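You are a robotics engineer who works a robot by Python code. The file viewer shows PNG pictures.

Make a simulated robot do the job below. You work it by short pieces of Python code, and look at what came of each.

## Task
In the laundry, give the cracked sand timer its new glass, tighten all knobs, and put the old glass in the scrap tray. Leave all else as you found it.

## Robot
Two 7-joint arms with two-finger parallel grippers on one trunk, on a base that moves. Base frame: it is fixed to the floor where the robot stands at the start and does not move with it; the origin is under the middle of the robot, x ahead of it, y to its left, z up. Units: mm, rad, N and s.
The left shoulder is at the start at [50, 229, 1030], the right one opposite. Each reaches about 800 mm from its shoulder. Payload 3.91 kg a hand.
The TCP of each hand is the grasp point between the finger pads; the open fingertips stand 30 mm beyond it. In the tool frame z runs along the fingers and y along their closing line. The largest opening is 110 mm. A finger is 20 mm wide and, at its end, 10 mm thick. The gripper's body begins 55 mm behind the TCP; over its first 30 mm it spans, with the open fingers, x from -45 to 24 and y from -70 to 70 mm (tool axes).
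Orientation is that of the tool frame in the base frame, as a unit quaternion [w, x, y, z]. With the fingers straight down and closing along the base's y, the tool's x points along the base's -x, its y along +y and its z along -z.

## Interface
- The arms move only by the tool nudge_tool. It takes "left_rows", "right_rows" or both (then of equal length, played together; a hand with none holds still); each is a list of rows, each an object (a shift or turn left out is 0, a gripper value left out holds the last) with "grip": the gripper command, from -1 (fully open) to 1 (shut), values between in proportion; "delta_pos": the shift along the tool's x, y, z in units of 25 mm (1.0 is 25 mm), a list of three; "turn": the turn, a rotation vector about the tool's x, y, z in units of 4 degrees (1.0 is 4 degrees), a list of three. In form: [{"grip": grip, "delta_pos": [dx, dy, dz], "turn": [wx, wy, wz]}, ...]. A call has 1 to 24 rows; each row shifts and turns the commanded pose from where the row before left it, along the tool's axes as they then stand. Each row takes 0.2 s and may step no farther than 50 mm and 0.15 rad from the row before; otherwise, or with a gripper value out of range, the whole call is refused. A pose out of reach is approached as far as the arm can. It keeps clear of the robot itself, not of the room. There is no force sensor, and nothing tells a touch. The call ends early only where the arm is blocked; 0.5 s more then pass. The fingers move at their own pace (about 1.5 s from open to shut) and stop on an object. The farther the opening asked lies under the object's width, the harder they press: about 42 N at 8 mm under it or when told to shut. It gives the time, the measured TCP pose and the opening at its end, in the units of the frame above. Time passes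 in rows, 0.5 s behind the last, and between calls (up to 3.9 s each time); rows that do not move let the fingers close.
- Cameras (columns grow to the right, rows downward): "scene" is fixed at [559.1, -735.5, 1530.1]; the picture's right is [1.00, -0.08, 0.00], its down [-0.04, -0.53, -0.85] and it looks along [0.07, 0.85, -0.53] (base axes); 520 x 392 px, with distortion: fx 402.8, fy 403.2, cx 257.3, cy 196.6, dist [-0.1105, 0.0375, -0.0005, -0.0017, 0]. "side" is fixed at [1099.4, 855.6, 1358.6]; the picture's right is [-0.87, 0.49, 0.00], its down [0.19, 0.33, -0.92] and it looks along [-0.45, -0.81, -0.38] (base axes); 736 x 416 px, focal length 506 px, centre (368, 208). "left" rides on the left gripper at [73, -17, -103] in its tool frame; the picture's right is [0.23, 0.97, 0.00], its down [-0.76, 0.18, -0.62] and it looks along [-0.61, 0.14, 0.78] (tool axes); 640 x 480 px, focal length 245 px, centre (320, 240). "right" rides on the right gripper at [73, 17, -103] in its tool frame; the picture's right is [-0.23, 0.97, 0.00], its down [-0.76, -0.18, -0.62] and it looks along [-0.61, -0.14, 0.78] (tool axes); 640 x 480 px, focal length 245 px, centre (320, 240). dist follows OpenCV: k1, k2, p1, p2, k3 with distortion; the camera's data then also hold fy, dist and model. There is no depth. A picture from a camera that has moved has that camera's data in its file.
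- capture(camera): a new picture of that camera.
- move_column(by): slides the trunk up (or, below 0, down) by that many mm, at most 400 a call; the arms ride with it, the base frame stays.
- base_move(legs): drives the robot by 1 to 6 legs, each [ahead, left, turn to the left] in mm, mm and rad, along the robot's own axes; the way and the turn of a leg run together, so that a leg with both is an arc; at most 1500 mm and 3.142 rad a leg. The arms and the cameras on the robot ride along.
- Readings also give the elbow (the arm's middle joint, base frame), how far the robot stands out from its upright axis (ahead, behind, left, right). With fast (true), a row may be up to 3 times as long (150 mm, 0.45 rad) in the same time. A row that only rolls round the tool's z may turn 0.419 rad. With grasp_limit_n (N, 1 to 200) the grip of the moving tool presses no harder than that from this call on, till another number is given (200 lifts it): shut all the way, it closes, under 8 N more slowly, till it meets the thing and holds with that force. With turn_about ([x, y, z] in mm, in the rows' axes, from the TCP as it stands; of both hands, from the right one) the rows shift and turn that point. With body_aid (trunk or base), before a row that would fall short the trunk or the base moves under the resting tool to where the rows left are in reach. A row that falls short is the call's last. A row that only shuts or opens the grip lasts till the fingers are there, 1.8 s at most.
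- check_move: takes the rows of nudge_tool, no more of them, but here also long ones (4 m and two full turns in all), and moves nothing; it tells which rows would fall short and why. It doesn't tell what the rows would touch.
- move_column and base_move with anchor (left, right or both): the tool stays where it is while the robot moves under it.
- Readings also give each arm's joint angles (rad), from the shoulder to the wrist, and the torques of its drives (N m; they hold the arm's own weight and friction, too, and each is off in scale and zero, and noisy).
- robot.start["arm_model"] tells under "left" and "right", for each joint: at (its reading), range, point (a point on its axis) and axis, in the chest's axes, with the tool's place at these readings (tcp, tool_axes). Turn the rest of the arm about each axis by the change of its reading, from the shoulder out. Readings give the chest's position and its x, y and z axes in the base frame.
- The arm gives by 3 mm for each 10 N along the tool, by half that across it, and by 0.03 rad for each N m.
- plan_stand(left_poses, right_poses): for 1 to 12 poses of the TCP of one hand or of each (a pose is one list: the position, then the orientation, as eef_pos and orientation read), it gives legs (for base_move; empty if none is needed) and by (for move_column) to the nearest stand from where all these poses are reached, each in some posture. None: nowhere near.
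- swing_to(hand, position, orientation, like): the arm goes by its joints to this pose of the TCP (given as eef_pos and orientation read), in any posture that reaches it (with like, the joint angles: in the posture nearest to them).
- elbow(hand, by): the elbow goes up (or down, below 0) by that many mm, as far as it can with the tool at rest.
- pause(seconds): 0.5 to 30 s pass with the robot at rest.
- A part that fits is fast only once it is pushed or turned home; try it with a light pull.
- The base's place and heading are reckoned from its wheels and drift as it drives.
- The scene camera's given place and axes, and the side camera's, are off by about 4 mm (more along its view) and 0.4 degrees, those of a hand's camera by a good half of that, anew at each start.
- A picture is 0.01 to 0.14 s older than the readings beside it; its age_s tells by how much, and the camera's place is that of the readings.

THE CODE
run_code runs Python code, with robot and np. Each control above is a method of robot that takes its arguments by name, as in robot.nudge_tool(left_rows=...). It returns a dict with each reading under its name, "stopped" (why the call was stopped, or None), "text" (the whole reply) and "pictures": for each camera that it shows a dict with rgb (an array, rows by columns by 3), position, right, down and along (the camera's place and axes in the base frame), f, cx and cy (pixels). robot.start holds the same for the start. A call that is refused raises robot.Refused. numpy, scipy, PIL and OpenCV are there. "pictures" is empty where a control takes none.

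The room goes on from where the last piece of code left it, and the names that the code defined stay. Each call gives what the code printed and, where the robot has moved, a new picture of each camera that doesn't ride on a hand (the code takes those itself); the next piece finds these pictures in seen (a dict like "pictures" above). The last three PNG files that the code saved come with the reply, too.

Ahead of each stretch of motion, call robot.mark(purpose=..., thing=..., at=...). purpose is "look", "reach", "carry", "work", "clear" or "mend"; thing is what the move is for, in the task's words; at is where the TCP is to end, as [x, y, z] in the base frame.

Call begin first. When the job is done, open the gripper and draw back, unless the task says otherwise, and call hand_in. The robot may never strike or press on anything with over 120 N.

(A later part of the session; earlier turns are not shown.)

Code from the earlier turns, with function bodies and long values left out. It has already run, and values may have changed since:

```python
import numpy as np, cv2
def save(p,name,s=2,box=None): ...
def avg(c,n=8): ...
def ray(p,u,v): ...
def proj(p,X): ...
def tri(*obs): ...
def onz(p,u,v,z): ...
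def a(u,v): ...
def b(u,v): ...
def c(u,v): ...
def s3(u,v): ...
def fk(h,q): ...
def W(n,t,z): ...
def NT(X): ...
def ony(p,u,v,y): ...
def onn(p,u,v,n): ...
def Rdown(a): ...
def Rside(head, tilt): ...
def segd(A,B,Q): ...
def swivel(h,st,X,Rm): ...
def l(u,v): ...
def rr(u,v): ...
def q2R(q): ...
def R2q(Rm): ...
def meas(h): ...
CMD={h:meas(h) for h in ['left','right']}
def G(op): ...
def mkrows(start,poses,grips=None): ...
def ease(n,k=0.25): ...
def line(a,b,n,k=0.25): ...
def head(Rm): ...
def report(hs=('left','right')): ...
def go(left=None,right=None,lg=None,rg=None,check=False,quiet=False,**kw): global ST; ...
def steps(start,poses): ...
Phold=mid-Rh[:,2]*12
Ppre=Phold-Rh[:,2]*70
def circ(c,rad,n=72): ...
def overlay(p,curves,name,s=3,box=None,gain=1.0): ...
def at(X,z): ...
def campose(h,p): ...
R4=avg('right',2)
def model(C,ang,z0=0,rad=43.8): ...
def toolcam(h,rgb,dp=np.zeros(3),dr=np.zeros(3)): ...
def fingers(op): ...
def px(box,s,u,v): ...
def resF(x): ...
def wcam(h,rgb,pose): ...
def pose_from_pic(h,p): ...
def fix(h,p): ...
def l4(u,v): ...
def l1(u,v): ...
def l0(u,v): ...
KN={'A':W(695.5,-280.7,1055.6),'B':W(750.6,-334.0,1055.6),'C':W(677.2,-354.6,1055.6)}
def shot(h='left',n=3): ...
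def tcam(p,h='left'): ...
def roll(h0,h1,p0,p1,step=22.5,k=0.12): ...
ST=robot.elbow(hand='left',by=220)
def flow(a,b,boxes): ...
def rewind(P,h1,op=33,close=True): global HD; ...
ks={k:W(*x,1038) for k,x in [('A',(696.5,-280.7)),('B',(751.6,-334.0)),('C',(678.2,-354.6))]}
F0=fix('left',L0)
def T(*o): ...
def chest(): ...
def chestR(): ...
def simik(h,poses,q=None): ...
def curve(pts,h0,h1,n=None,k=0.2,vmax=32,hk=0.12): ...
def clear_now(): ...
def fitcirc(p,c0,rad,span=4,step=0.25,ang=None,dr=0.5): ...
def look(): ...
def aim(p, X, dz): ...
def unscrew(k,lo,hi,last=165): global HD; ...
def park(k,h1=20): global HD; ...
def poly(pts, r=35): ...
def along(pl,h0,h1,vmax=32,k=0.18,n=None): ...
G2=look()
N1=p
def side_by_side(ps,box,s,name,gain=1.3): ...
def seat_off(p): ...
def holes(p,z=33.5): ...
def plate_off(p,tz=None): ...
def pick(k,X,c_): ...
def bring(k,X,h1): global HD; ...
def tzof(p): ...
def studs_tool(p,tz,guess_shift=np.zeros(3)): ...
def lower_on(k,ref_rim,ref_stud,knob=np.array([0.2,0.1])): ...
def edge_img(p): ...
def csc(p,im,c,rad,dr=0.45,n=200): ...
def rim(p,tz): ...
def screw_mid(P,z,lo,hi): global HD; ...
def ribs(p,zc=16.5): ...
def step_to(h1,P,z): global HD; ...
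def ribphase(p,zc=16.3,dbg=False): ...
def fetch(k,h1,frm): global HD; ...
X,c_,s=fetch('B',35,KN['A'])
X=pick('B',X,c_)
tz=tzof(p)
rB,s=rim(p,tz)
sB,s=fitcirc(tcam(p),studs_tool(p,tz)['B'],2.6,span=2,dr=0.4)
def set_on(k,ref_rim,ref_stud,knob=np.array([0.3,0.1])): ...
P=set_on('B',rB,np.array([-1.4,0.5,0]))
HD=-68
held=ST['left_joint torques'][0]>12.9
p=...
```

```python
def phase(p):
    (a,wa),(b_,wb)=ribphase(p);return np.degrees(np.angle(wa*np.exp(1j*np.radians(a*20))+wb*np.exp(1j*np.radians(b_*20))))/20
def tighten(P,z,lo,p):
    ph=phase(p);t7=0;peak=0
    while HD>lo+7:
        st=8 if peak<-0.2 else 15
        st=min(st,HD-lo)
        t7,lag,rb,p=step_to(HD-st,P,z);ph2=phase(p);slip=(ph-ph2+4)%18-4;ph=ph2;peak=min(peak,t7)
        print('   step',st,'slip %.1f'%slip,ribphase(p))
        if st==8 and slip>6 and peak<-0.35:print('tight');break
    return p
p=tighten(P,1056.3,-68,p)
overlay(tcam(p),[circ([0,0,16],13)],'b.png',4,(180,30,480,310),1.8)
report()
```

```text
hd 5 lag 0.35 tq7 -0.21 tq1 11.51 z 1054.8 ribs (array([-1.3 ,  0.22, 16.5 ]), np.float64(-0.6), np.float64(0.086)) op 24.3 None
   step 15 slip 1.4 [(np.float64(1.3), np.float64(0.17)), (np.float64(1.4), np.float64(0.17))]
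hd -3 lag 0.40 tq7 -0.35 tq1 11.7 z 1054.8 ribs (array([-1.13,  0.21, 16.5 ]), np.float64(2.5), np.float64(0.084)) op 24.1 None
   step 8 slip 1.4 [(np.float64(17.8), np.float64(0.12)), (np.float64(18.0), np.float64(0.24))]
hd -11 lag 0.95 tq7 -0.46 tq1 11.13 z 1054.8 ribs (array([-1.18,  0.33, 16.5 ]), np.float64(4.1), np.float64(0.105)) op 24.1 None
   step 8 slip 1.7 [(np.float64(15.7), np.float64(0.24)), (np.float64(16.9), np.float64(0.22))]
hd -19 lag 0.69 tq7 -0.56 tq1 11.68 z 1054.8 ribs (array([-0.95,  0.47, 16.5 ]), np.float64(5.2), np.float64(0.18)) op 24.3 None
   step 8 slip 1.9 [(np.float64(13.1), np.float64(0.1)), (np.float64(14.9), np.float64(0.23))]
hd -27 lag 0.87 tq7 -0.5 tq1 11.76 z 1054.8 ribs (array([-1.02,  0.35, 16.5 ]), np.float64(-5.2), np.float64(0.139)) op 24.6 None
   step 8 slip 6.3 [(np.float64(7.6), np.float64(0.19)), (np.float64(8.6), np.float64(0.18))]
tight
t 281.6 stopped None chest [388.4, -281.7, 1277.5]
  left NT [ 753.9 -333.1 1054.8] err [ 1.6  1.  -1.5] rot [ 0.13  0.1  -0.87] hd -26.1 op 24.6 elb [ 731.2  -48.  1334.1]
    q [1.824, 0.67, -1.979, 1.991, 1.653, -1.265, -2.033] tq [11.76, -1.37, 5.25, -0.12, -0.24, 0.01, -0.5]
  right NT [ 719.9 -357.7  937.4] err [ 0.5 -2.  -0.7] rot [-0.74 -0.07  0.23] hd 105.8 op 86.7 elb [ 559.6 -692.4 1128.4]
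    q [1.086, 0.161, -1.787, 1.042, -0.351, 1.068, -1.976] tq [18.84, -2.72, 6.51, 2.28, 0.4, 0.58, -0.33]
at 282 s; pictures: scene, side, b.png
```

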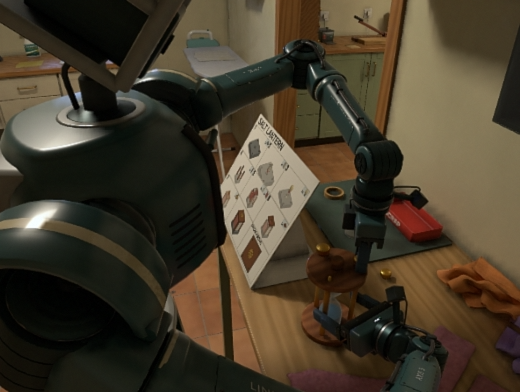

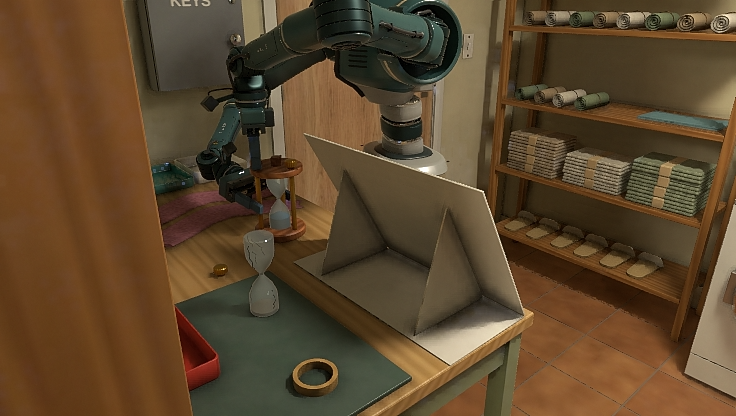

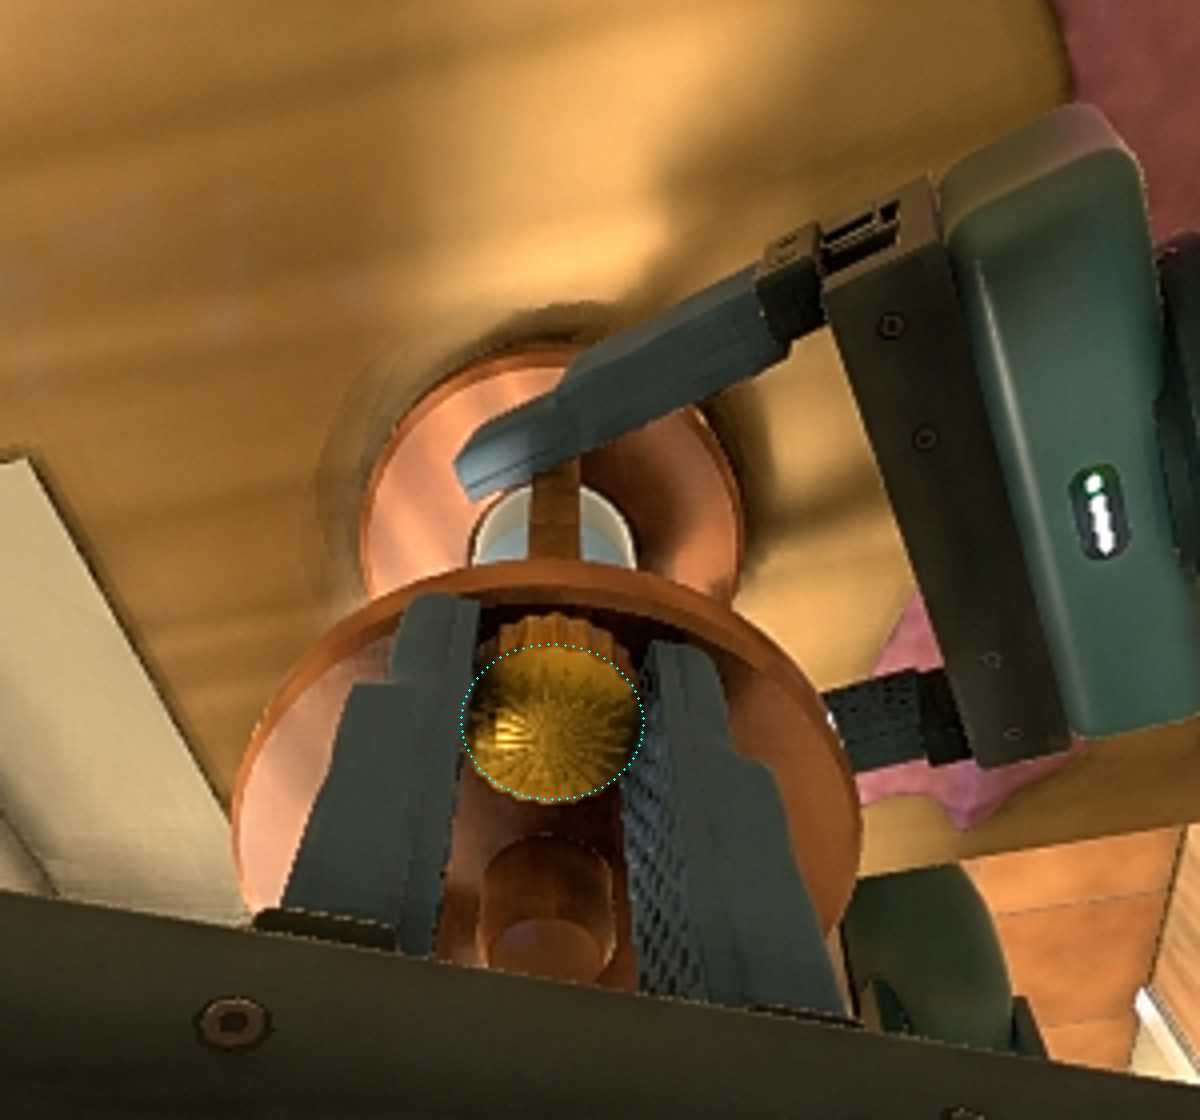

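```python
robot.mark(purpose='clear',thing='knob 2',at=[float(x) for x in CMD['left'][0]])
go([CMD['left']],lg=[G(34)],quiet=True)
X,c_,s=fetch('C',35,KN['B'])
assert s>0.6 and np.hypot(*c_[:2])<3.5
X=pick('C',X,c_)
KN['C']=W(678.6,-354.2,1055.6)
bring('C',X,135)
p=look();HC=p;tz=tzof(p);print(tz)
rC,s=rim(p,tz);print('rim',rC.round(2),s)
sC,s=fitcirc(tcam(p),studs_tool(p,tz)['C'],2.6,span=2,dr=0.4);print('stud',sC.round(2),s, 'by pattern',(rC+Rdown(HD).T@(at(ks['C'],0)-W(708.8,-323.1,0))).round(2))
overlay(tcam(p),[circ(sC,2.4,24),circ([0,0,tz-1031],.2,6),circ(rC,56.3)],'b.png',6,(270,80,470,260),1.6)
```

```text
13 45 [ 1.49  0.7  -2.1   1.32  1.67 -0.99 -1.63] [([752, -334, 1070], -27), ([760, -329, 1098], -23), ([786, -310, 1104], -16), ([814, -291, 1104], -10), ([842, -271, 1104], -3), ([869, -252, 1104], 4), ([894, -234, 1094], 11), ([903, -228, 1063], 18), ([903, -228, 1030], 24), ([903, -228, 996], 31), ([903, -228, 962], 35), ([903, -228, 932], 35), ([903, -228, 918], 35)]
t 285.2 stopped None chest [388.3, -281.2, 1276.4]
  left NT [ 902.2 -228.4  916.5] err [-0.8 -0.4 -1.5] rot [ 0.06  0.15 -0.06] hd 35.1 op 33.7 elb [ 731.5  -36.7 1260.8]
    q [1.545, 0.712, -2.103, 1.361, 1.67, -1.031, -1.609] tq [14.5, 0.11, 4.35, -0.54, -0.19, 0.04, 0.11]
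clear 57
knob in tool [ 0.17 -0.46 40.76] 0.75
t 286.7 stopped None chest [388.3, -281.2, 1276.4]
  left NT [ 902.4 -227.9  893. ] err [-0.5 -0.3 -1. ] rot [ 0.06  0.15 -0.06] hd 35.1 op 24.3 elb [ 732.3  -41.7 1244.3]
    q [1.487, 0.693, -2.098, 1.314, 1.658, -0.993, -1.62] tq [13.9, -0.67, 4.4, -0.94, -0.02, -0.06, 0.0]
clear 44
  knob in tool [ 1.34 -0.06 15.  ] 0.724
  knob in tool [ 0.76  0.11 16.  ] 0.745
  knob in tool [ 0.15  0.22 17.  ] 0.758
17 (np.float64(32.632399877749826), np.float64(0.14616242393768306)) [([903, -228, 906], 35), ([903, -228, 931], 35), ([903, -228, 964], 35), ([903, -228, 996], 39), ([903, -228, 1029], 47), ([903, -228, 1062], 56), ([897, -231, 1093], 64), ([874, -244, 1109], 72), ([845, -260, 1110], 81)]
t 290.3 stopped None chest [388.4, -281.1, 1276.6]
  left NT [ 680.  -354.4 1095.7] err [ 1.4 -0.2 -2.3] rot [0.29 0.15 0.28] hd 134.7 op 24.3 elb [ 716.7  -80.5 1403.6]
    q [2.08, 0.538, -2.072, 2.182, 1.829, -1.155, 0.984] tq [10.62, -0.41, 4.31, -1.76, 0.02, 0.05, 0.0]
1096.00476104288
rim [-0.29 43.11 75.4 ] 0.8440848872391411
stud [-0.98 -0.97 65.  ] 0.6928644337020476 by pattern [-0.92 -0.8  75.4 ]
at 290 s; pictures: scene, side, a.png, b.png
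```

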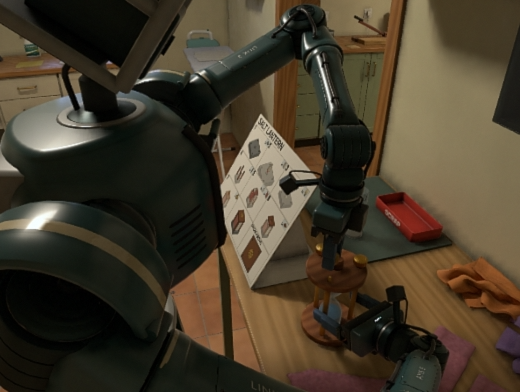

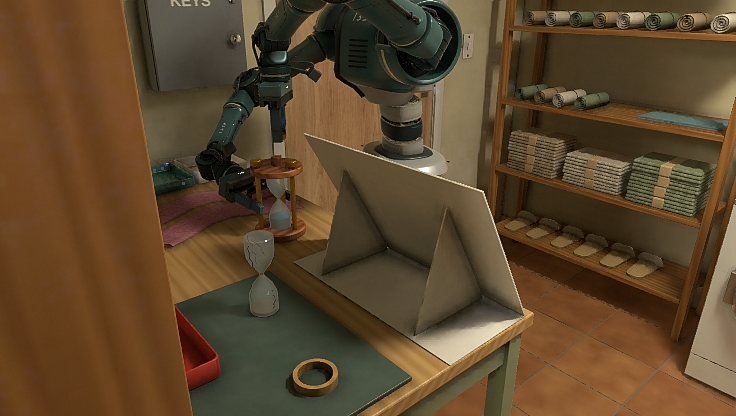

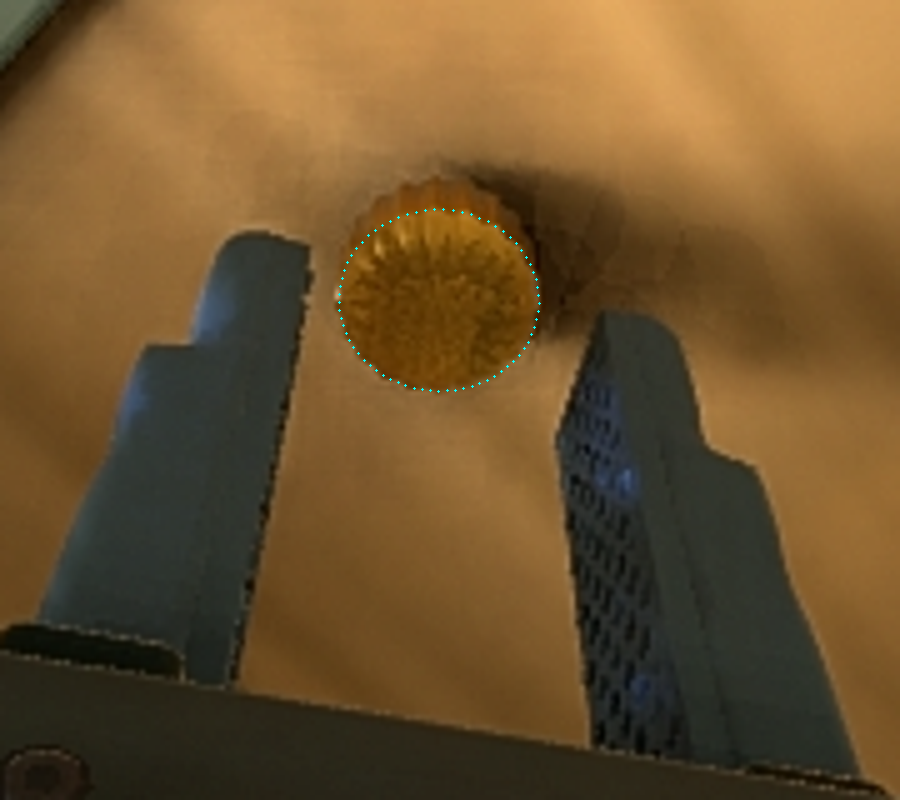

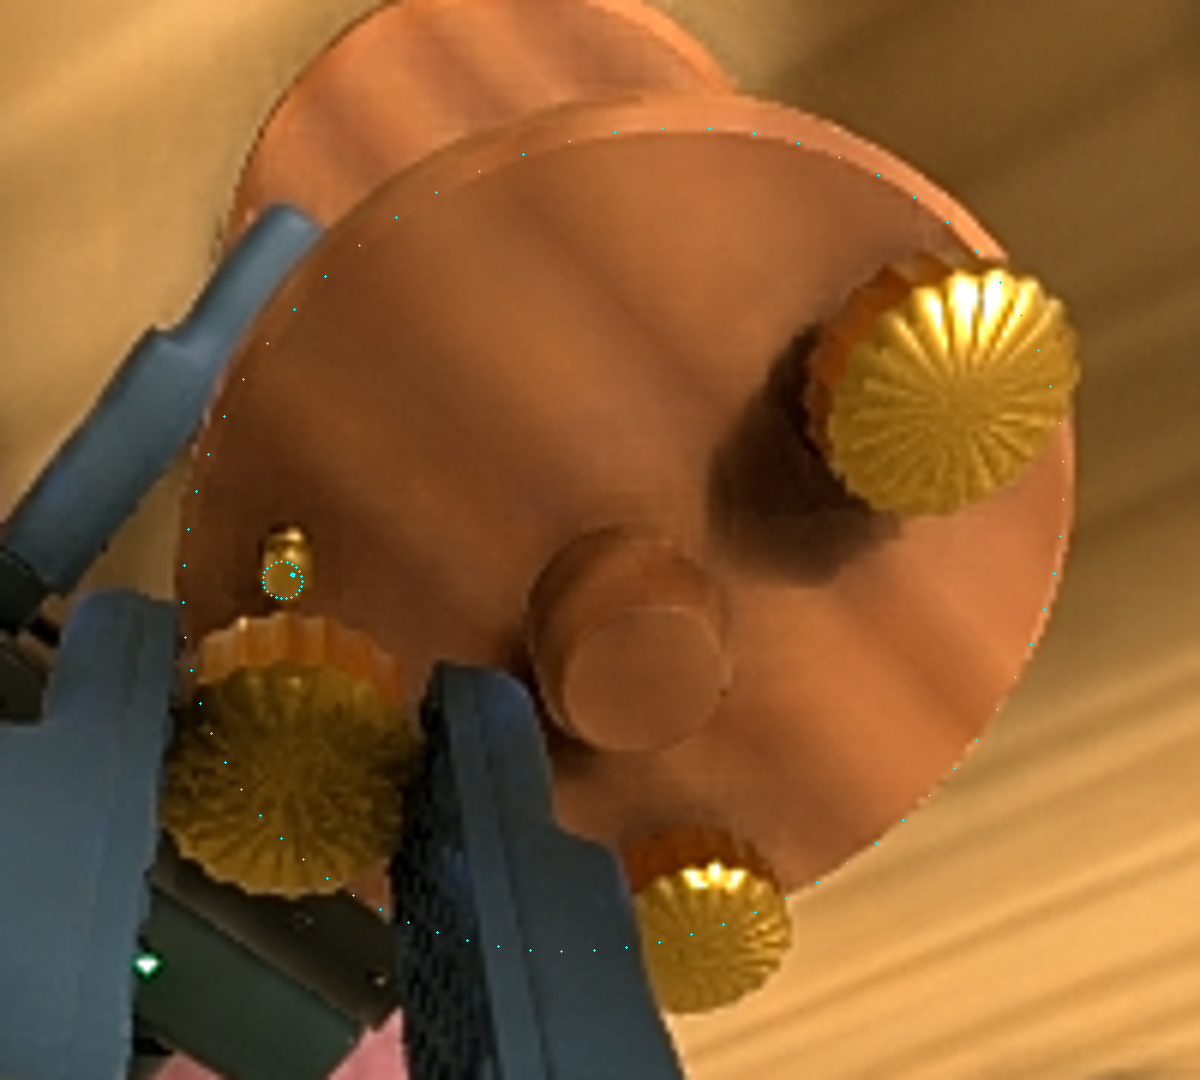

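```python
P=set_on('C',rC,np.array([-1.1,-0.85,0]),np.array([0.3,0.15]))
save(avg('right',3),'a.png',4,(0,0,260,140))
```

```text
t 291.8 stopped None chest [388.3, -281.2, 1276.6]
  left NT [ 678.8 -355.6 1067.1] err [-0.  -0.2 -2.4] rot [-0.08  0.14 -0.08] hd 135.1 op 24.3 elb [ 724.   -88.  1389.4]
    q [2.021, 0.515, -2.112, 2.178, 1.744, -1.11, 1.026] tq [10.75, -1.28, 4.18, -1.21, -0.1, 0.04, 0.06]
tz 1067.1 stud off [-0.31 -0.56] 0.95
t 292.9 stopped None chest [388.3, -281.2, 1276.6]
  left NT [ 678.8 -356.5 1059.9] err [ 0.1 -0.7 -2.6] rot [-0.04  0.25 -0.08] hd 135.1 op 24.3 elb [ 724.9  -90.9 1385.7]
    q [2.005, 0.508, -2.121, 2.176, 1.723, -1.098, 1.037] tq [11.0, -1.2, 4.21, -1.08, -0.11, 0.06, 0.09]
t 293.7 stopped None chest [388.0, -281.0, 1276.7]
  left NT [ 679.  -357.  1058.7] err [ 0.3 -1.1  0.7] rot [-0.19  0.18 -0.08] hd 135.1 op 24.3 elb [ 730.5  -92.6 1382.8]
    q [2.0, 0.504, -2.124, 2.173, 1.717, -1.098, 1.038] tq [8.95, -1.96, 3.7, -0.98, -0.23, 0.63, 0.08]
1059.1 [ -0.08   0.41 -36.92]
at 294 s; pictures: scene, side, b.png, a.png
```

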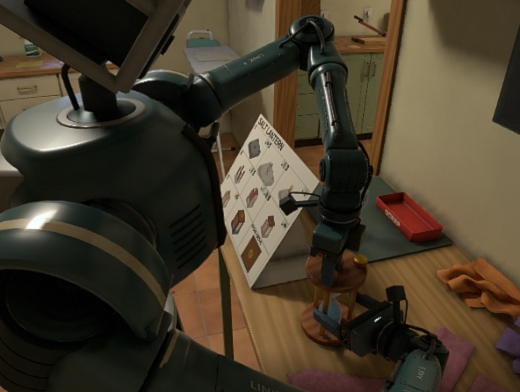

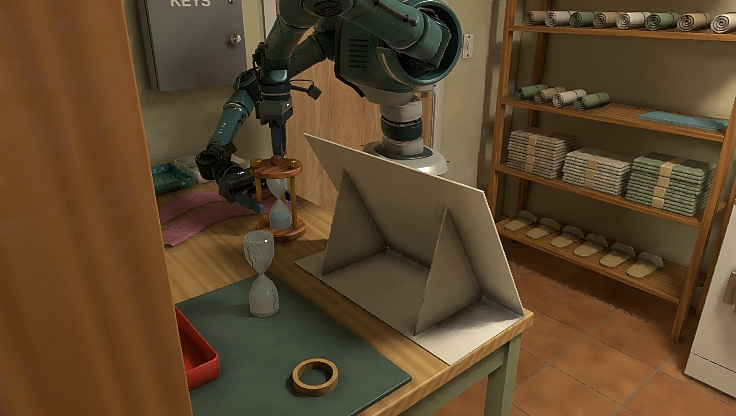

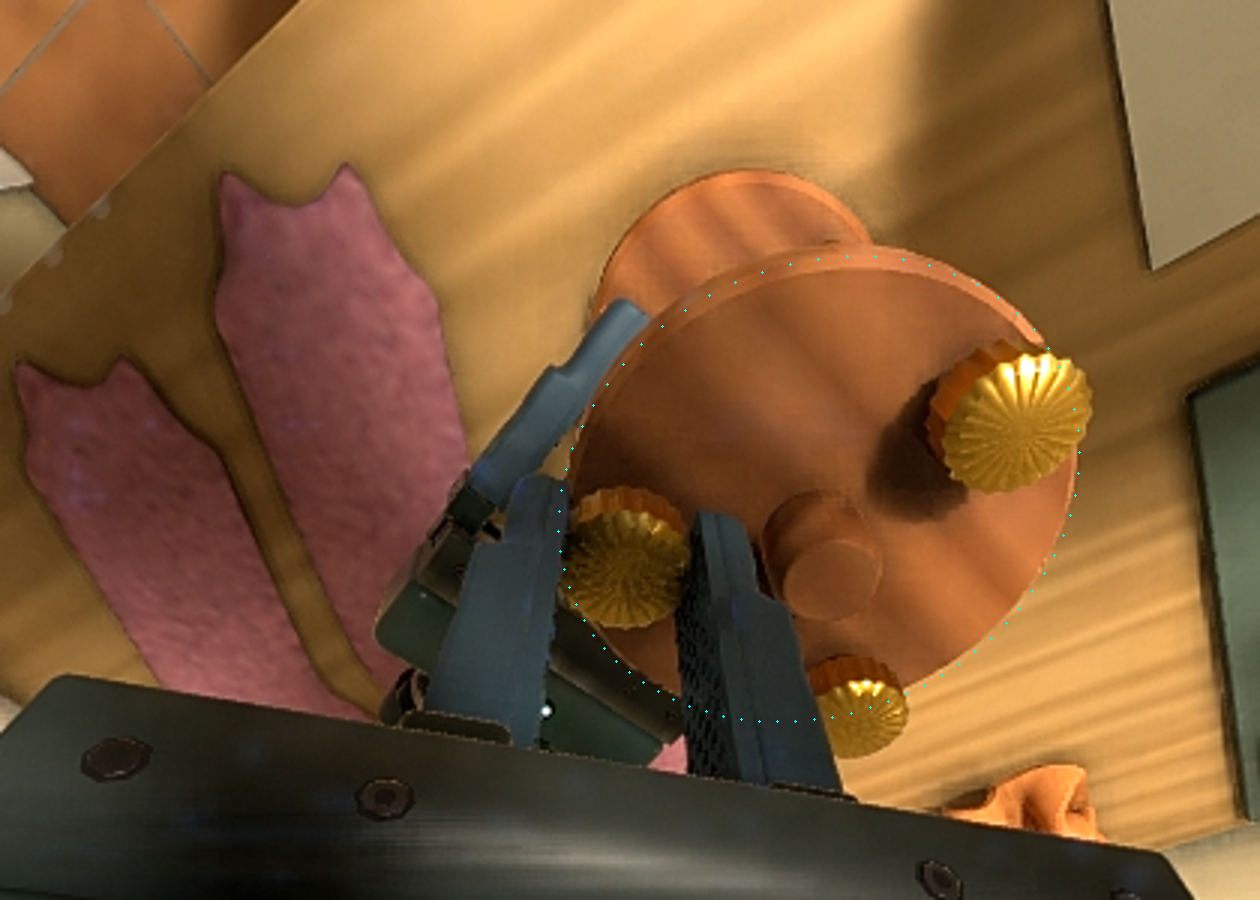

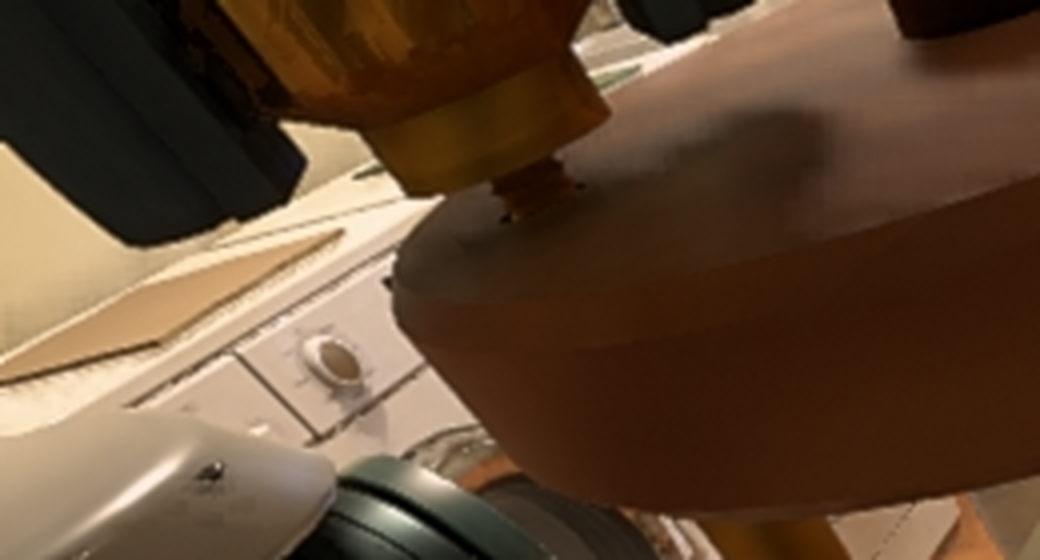

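```python
P=P+Rdown(HD)@np.array([-0.1,0.3,0])
go(roll(HD,-84,at(P,1058),at(P,1057.7)),quiet=True);HD=-84;report(['left'])
go([(at(P,z),Rdown(HD)) for z in (1060.2,1062.7)],quiet=True);report(['left'])
held=ST['left_joint torques'][0]>12.3
print('held',held,tzof(look()))
if held:
    z=screw_mid(P,1059.6,-84,234)
    t7,lag,rb,p=step_to(-16,P,1056.4);print(ribphase(p))
    def tighten(P,z,lo,p,peak):
        ph=phase(p)
        while HD>lo+7:
            st=8 if peak<-0.15 else 15
            t7,lag,rb,p=step_to(HD-st,P,z);ph2=phase(p);slip=(ph-ph2+4)%18-4;ph=ph2;peak=min(peak,t7)
            print('   step',st,'slip %.1f'%slip,ribphase(p))
            if st==8 and slip>6 and peak<-0.45:print('tight');break
        return p
    p=tighten(P,1056.3,-84,p,t7)
    RT=avg('right',4);side_by_side([R4,RT],(20,0,200,110),4.3,'a.png',1.6)
    overlay(tcam(p),[circ([0,0,16],13)],'b.png',4,(180,30,480,310),1.8)
```

```text
t 296.3 stopped None chest [388.4, -281.0, 1276.8]
  left NT [ 678.7 -355.3 1058.1] err [-0.2  0.4  0.4] rot [ 0.09 -0.07 -0.21] hd -83.8 op 24.3 elb [ 738.3  -79.6 1352.6]
    q [1.883, 0.56, -2.004, 2.176, 1.646, -1.211, -2.761] tq [9.29, -1.14, 3.97, -0.48, -0.21, 0.35, 0.0]
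t 297.1 stopped None chest [388.9, -281.0, 1276.6]
  left NT [ 679.1 -355.4 1058.4] err [ 0.2  0.4 -4.3] rot [-0.14 -0.18 -0.21] hd -83.8 op 24.3 elb [ 736.2  -78.4 1352.9]
    q [1.881, 0.562, -2.0, 2.176, 1.649, -1.213, -2.765] tq [12.89, -1.21, 7.11, -0.73, 0.13, 0.09, 0.07]
held True 1058.1912300451363
t 301.8 stopped None chest [387.7, -280.2, 1278.1]
  left NT [ 678.3 -356.7 1059.2] err [-0.6 -0.9 -0.4] rot [ 0.    0.   -0.15] hd -125.9 op 24.4 elb [ 716.9 -107.1 1416.2]
    q [2.107, 0.436, -2.246, 2.175, 1.784, -0.97, 2.744] tq [11.44, -0.08, 4.0, -1.65, -0.2, 0.16, 0.06]
t 305.4 stopped None chest [387.6, -280.3, 1277.6]
  left NT [ 678.  -356.1 1056.7] err [-1.  -0.3 -1.6] rot [-0.16 -0.02  0.11] hd -84.1 op 24.5 elb [ 736.2  -79.4 1355. ]
    q [1.887, 0.559, -2.012, 2.175, 1.649, -1.199, -2.772] tq [10.43, -0.71, 4.16, -0.24, -0.25, 0.2, -0.02]
t 309.9 stopped None chest [388.4, -281.3, 1277.7]
  left NT [ 678.2 -356.5 1056.2] err [-0.8 -0.8 -2.1] rot [-0.35 -0.09  0.11] hd -126.1 op 24.8 elb [ 716.8 -109.  1410.3]
    q [2.098, 0.438, -2.238, 2.173, 1.78, -0.981, 2.745] tq [10.89, -0.71, 3.97, -1.34, -0.08, 0.06, 0.03]
t 313.5 stopped None chest [388.2, -281.3, 1277.9]
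  left NT [ 679.6 -355.4 1056.8] err [ 0.7  0.4 -0.3] rot [-0.07 -0.09 -0.05] hd -84.0 op 24.4 elb [ 734.3  -80.8 1356.4]
    q [1.887, 0.555, -2.018, 2.173, 1.646, -1.196, -2.768] tq [10.86, -0.8, 4.15, -0.3, -0.25, 0.07, 0.0]
t 318.0 stopped None chest [388.3, -281.2, 1277.9]
  left NT [ 679.  -355.6 1055.1] err [ 0.   0.2 -2. ] rot [-0.25 -0.03  0.11] hd -126.1 op 25.0 elb [ 719.9 -105.3 1406.9]
    q [2.084, 0.449, -2.227, 2.173, 1.766, -0.991, 2.749] tq [11.09, -0.59, 4.17, -1.64, -0.38, 0.22, 0.09]
hd -16 lag 0.44 tq7 -0.37 tq1 9.92 z 1055.2 ribs (array([ 0.05,  0.1 , 16.5 ]), np.float64(-4.8), np.float64(0.051)) op 25.0 None
[(np.float64(4.4), np.float64(0.29)), (np.float64(4.9), np.float64(0.15))]
hd -24 lag 0.28 tq7 -0.31 tq1 10.02 z 1054.0 ribs (array([-0.71,  0.21, 16.5 ]), np.float64(2.4), np.float64(0.039)) op 24.6 None
   step 8 slip 5.7 [(np.float64(17.3), np.float64(0.24)), (np.float64(16.2), np.float64(0.15))]
hd -32 lag -0.07 tq7 -0.06 tq1 10.01 z 1053.8 ribs (array([-0.81,  0.46, 16.5 ]), np.float64(-7.6), np.float64(0.144)) op 24.7 None
   step 8 slip 9.0 [(np.float64(7.9), np.float64(0.29)), (np.float64(7.7), np.float64(0.16))]
hd -40 lag 0.67 tq7 -0.4 tq1 10.74 z 1053.8 ribs (array([-0.8 ,  0.66, 16.5 ]), np.float64(-1.6), np.float64(0.088)) op 24.3 None
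   step 8 slip 6.8 [(np.float64(17.8), np.float64(0.2)), (np.float64(3.8), np.float64(0.1))]
hd -48 lag 0.80 tq7 -0.54 tq1 10.88 z 1053.8 ribs (array([-0.94,  0.68, 16.5 ]), np.float64(0.5), np.float64(0.094)) op 24.3 None
   step 8 slip 1.3 [(np.float64(17.1), np.float64(0.13)), (np.float64(18.0), np.float64(0.33))]
hd -56 lag 1.11 tq7 -0.56 tq1 10.53 z 1053.8 ribs (array([-1.29,  0.44, 16.5 ]), np.float64(-0.6), np.float64(0.161)) op 24.4 None
   step 8 slip 1.4 [(np.float64(14.3), np.float64(0.15)), (np.float64(18.0), np.float64(0.18))]
hd -64 lag 0.59 tq7 -0.42 tq1 10.93 z 1053.6 ribs (array([-1.06,  0.22, 16.5 ]), np.float64(7.2), np.float64(0.266)) op 24.9 None
   step 8 slip 8.7 [(np.float64(6.4), np.float64(0.27)), (np.float64(11.1), np.float64(0.12))]
tight
at 325 s; pictures: scene, side, a.png, b.png
```

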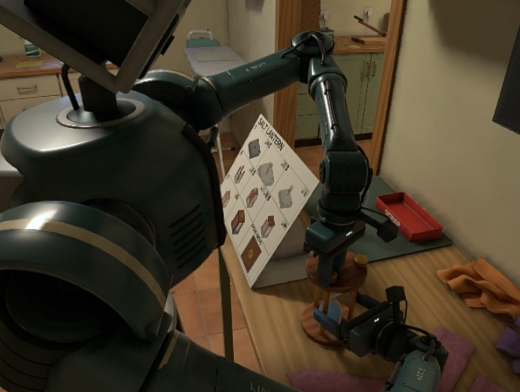

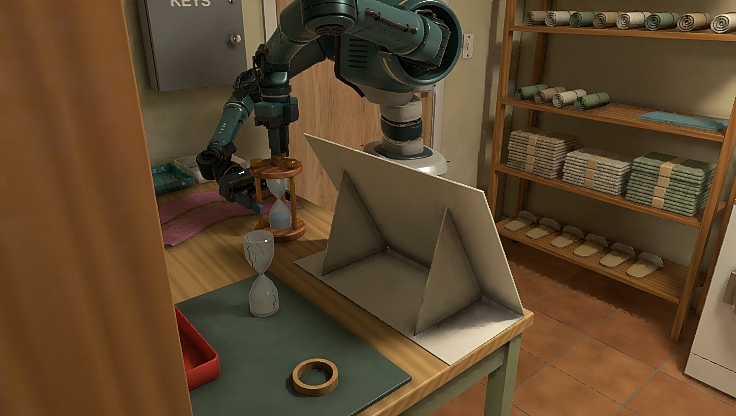

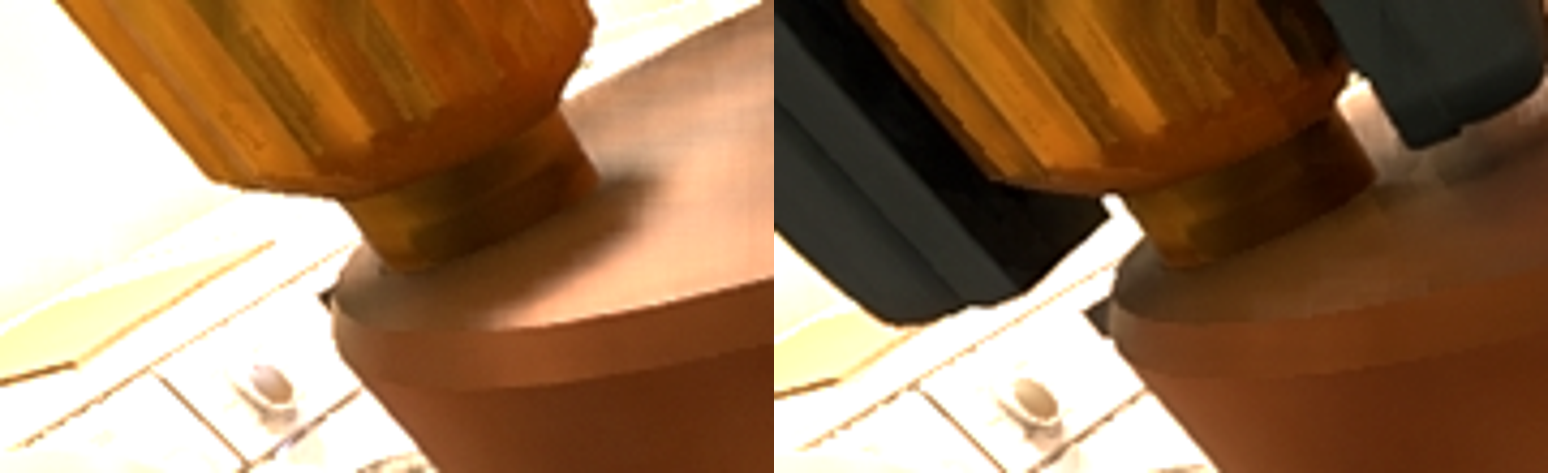

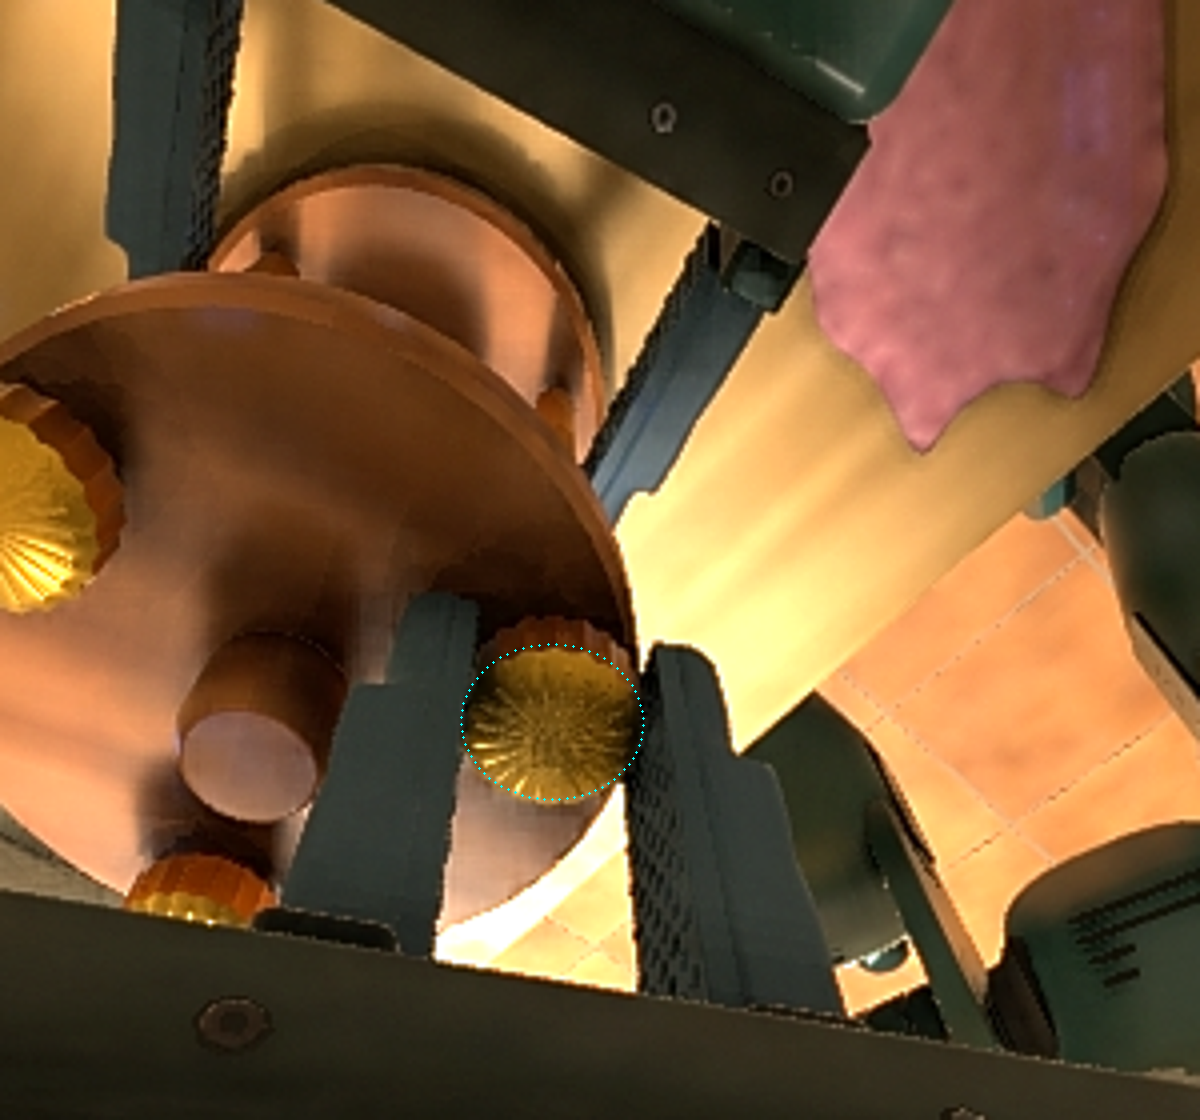

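```python
def rect(n0,n1,t0,t1,z):
    s=np.linspace(0,1,40)
    return np.array([W(n0+(n1-n0)*x,t0,z) for x in s]+[W(n0+(n1-n0)*x,t1,z) for x in s]+[W(n0,t0+(t1-t0)*x,z) for x in s]+[W(n1,t0+(t1-t0)*x,z) for x in s])
print([NT(onz(G2,u/2,v/2,898)) for u,v in [(995,330),(1272,215),(955,0)]],[NT(onz(G2,u/2,v/2,867)) for u,v in [(1190,195)]])
print([NT(onz(F0,370+u/8,130+v/8,898)) for u,v in [(672,712),(135,728),(122,922)]])
cu=[rect(1038,1138,-140,55,898),rect(1042,1134,-136,51,867),circ(W(1086,-45,867),24)]
overlay(G2,cu,'a.png',2,None,1.5);overlay(N1,cu,'b.png',2,None,1.5)
Rg=Rside(9,65)
Gp=W(904,-54.5,988.5);TG=Gp-Rg[:,2]*16;TT=TG+W(1084-904,-42+54.5,2.5)
print(NT(TG),NT(TT))
```

```text
[array([1038.1, -140.2,  898. ]), array([1135.1, -142.9,  898. ]), array([1038.6,  -19. ,  898. ])] [array([1130.9, -138.2,  867. ])]
[array([1041.2,   55.8,  898. ]), array([1035.9, -145.8,  898. ]), array([1132.8, -141.1,  898. ])]
[ 897.3  -55.6 1003. ] [1077.3  -43.1 1005.5]
at 325 s; pictures: a.png, b.png
```

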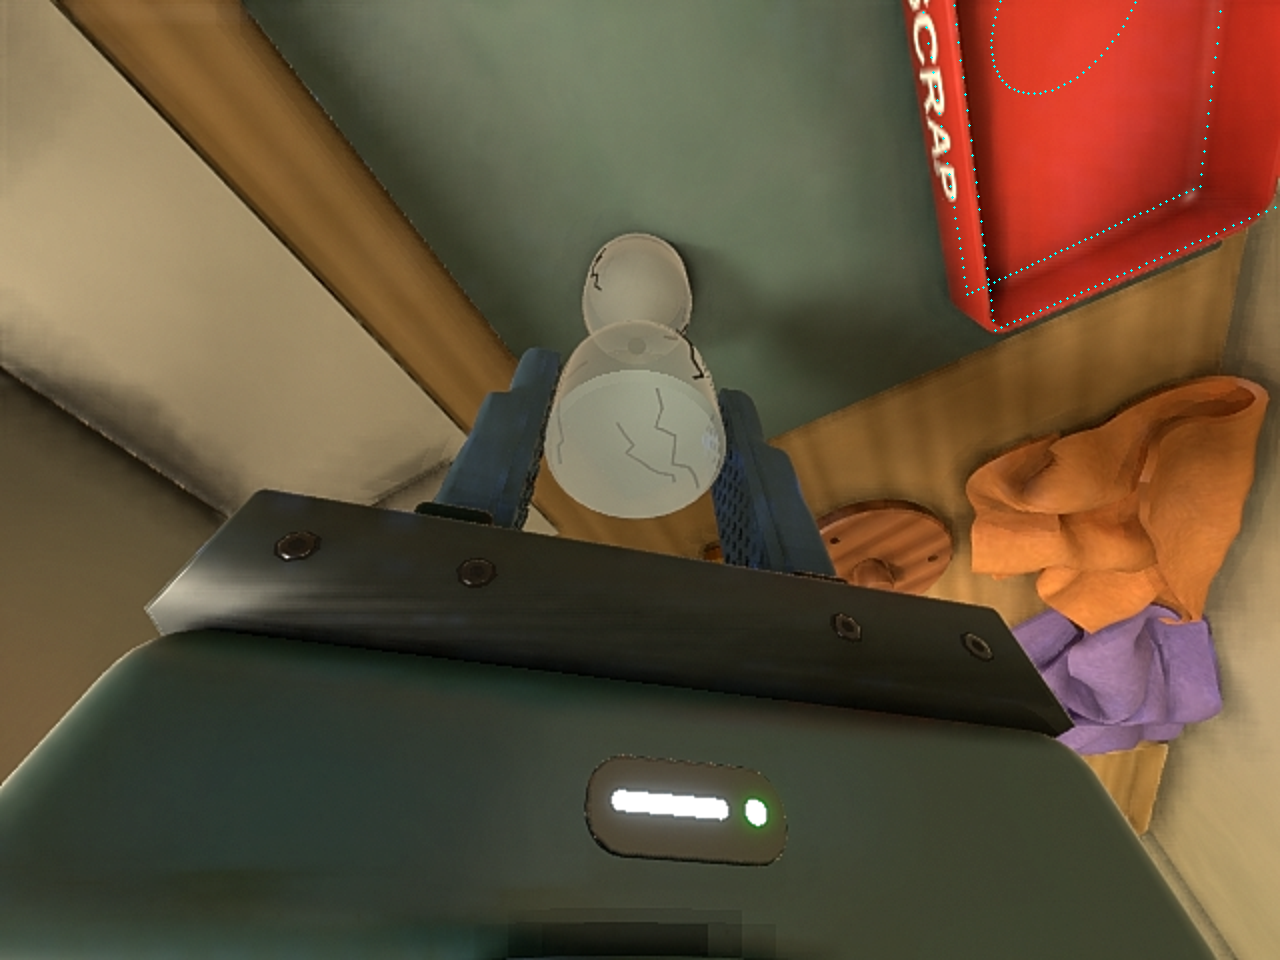

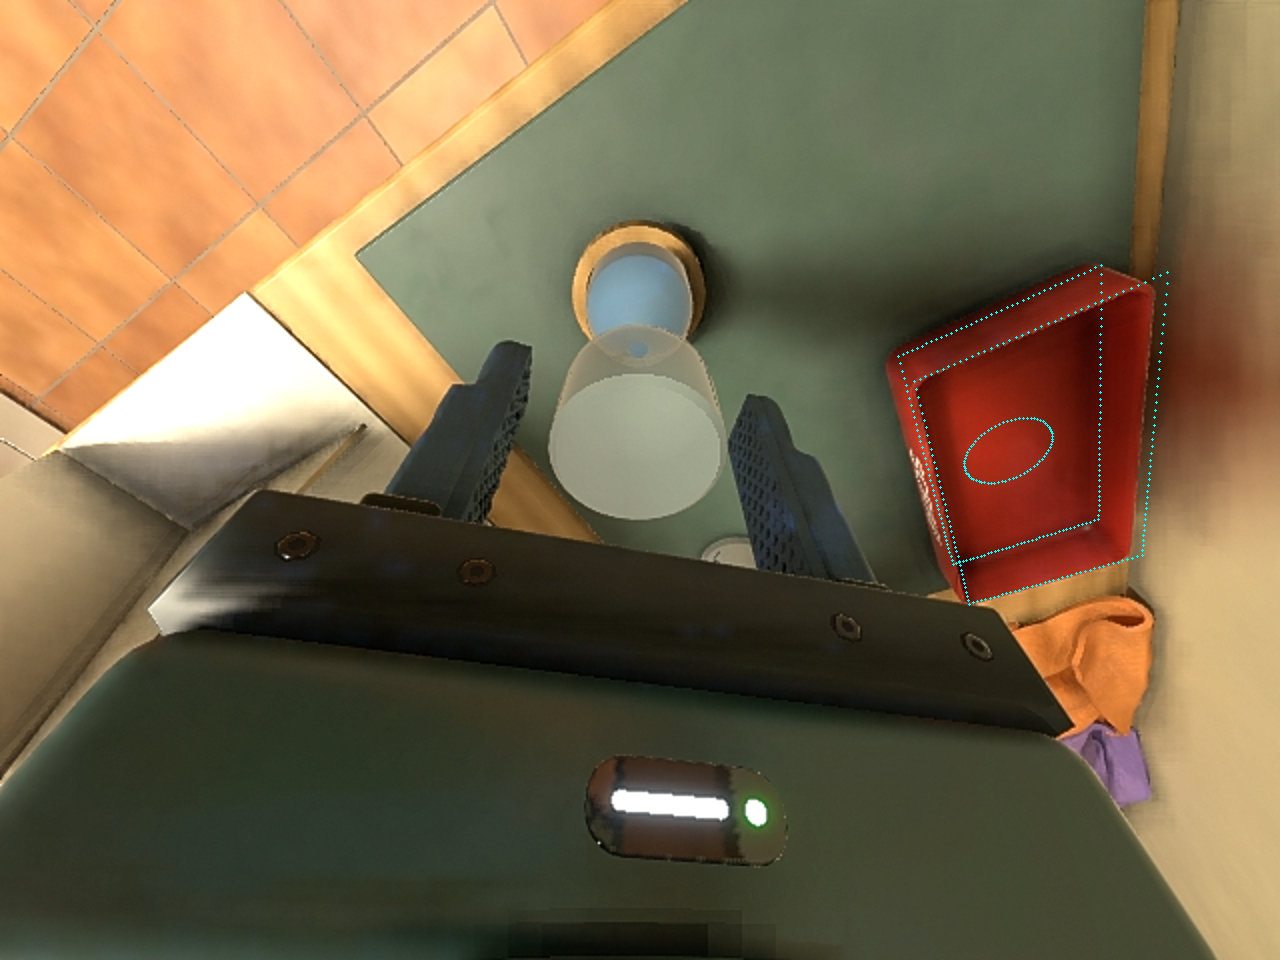

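```python
print(NT(CMD['left'][0]),NT(CMD['right'][0]),HD)
print(NT(TG),NT(TT),NT(Gp),NT(Phold),NT(Ppre))
print(Rg)
print(CMD['left'][1])
```

```text
[ 678.9 -355.7 1056.3] [ 719.5 -355.8  938.1] -64
[ 897.3  -55.6 1003. ] [1077.3  -43.1 1005.5] [904.  -54.5 988.5] [ 709.1 -321.3  938.1] [ 728.6 -386.1  956.2]
[[ 8.50563535e-01  3.45298199e-01  3.96624290e-01]
 [ 3.12946447e-01 -9.38493023e-01  1.45929325e-01]
 [ 4.22618262e-01  1.38777878e-17 -9.06307787e-01]]
[[ 0.60459911 -0.79652992 -0.        ]
 [-0.79652992 -0.60459911 -0.        ]
 [ 0.          0.         -1.        ]]
at 325 s; pictures: none, as the robot has not moved
```

```python
ps=avg('scene',2);pd=avg('side',2)
save(ps,'a.png',2);save(pd,'b.png',1.6)
report()
print(CMD['left'],CMD['right'])
print(head(Rg))
```

```text
t 325.2 stopped None chest [387.8, -280.7, 1275.7]
  left NT [ 678.9 -355.6 1053.6] err [-0.1  0.1 -2.7] rot [-0.21  0.1  -0.59] hd -63.4 op 24.9 elb [ 734.1  -79.  1354.8]
    q [1.89, 0.557, -2.021, 2.175, 1.646, -1.192, -2.41] tq [10.93, -0.68, 4.75, 0.14, -0.35, 0.12, -0.42]
  right NT [ 719.6 -357.7  937.4] err [ 0.2 -1.9 -0.7] rot [-0.86  0.08  0.33] hd 105.4 op 86.7 elb [ 558.3 -693.5 1130.1]
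    q [1.086, 0.161, -1.787, 1.047, -0.351, 1.066, -1.974] tq [19.88, -1.86, 6.66, 2.0, 0.46, 0.51, -0.28]
(array([ 735.10236527, -217.08852577, 1056.3       ]), array([[ 0.60459911, -0.79652992, -0.        ],
       [-0.79652992, -0.60459911, -0.        ],
       [ 0.        ,  0.        , -1.        ]])) (array([ 774.86929922, -209.25938724,  938.10582854]), array([[-1.21109148e-01,  8.83765630e-01, -4.51985492e-01],
       [ 2.28735376e-01,  4.67929814e-01,  8.53652046e-01],
       [ 9.65925826e-01,  1.66533454e-16, -2.58819045e-01]]))
9.0
at 325 s; pictures: a.png, b.png
```

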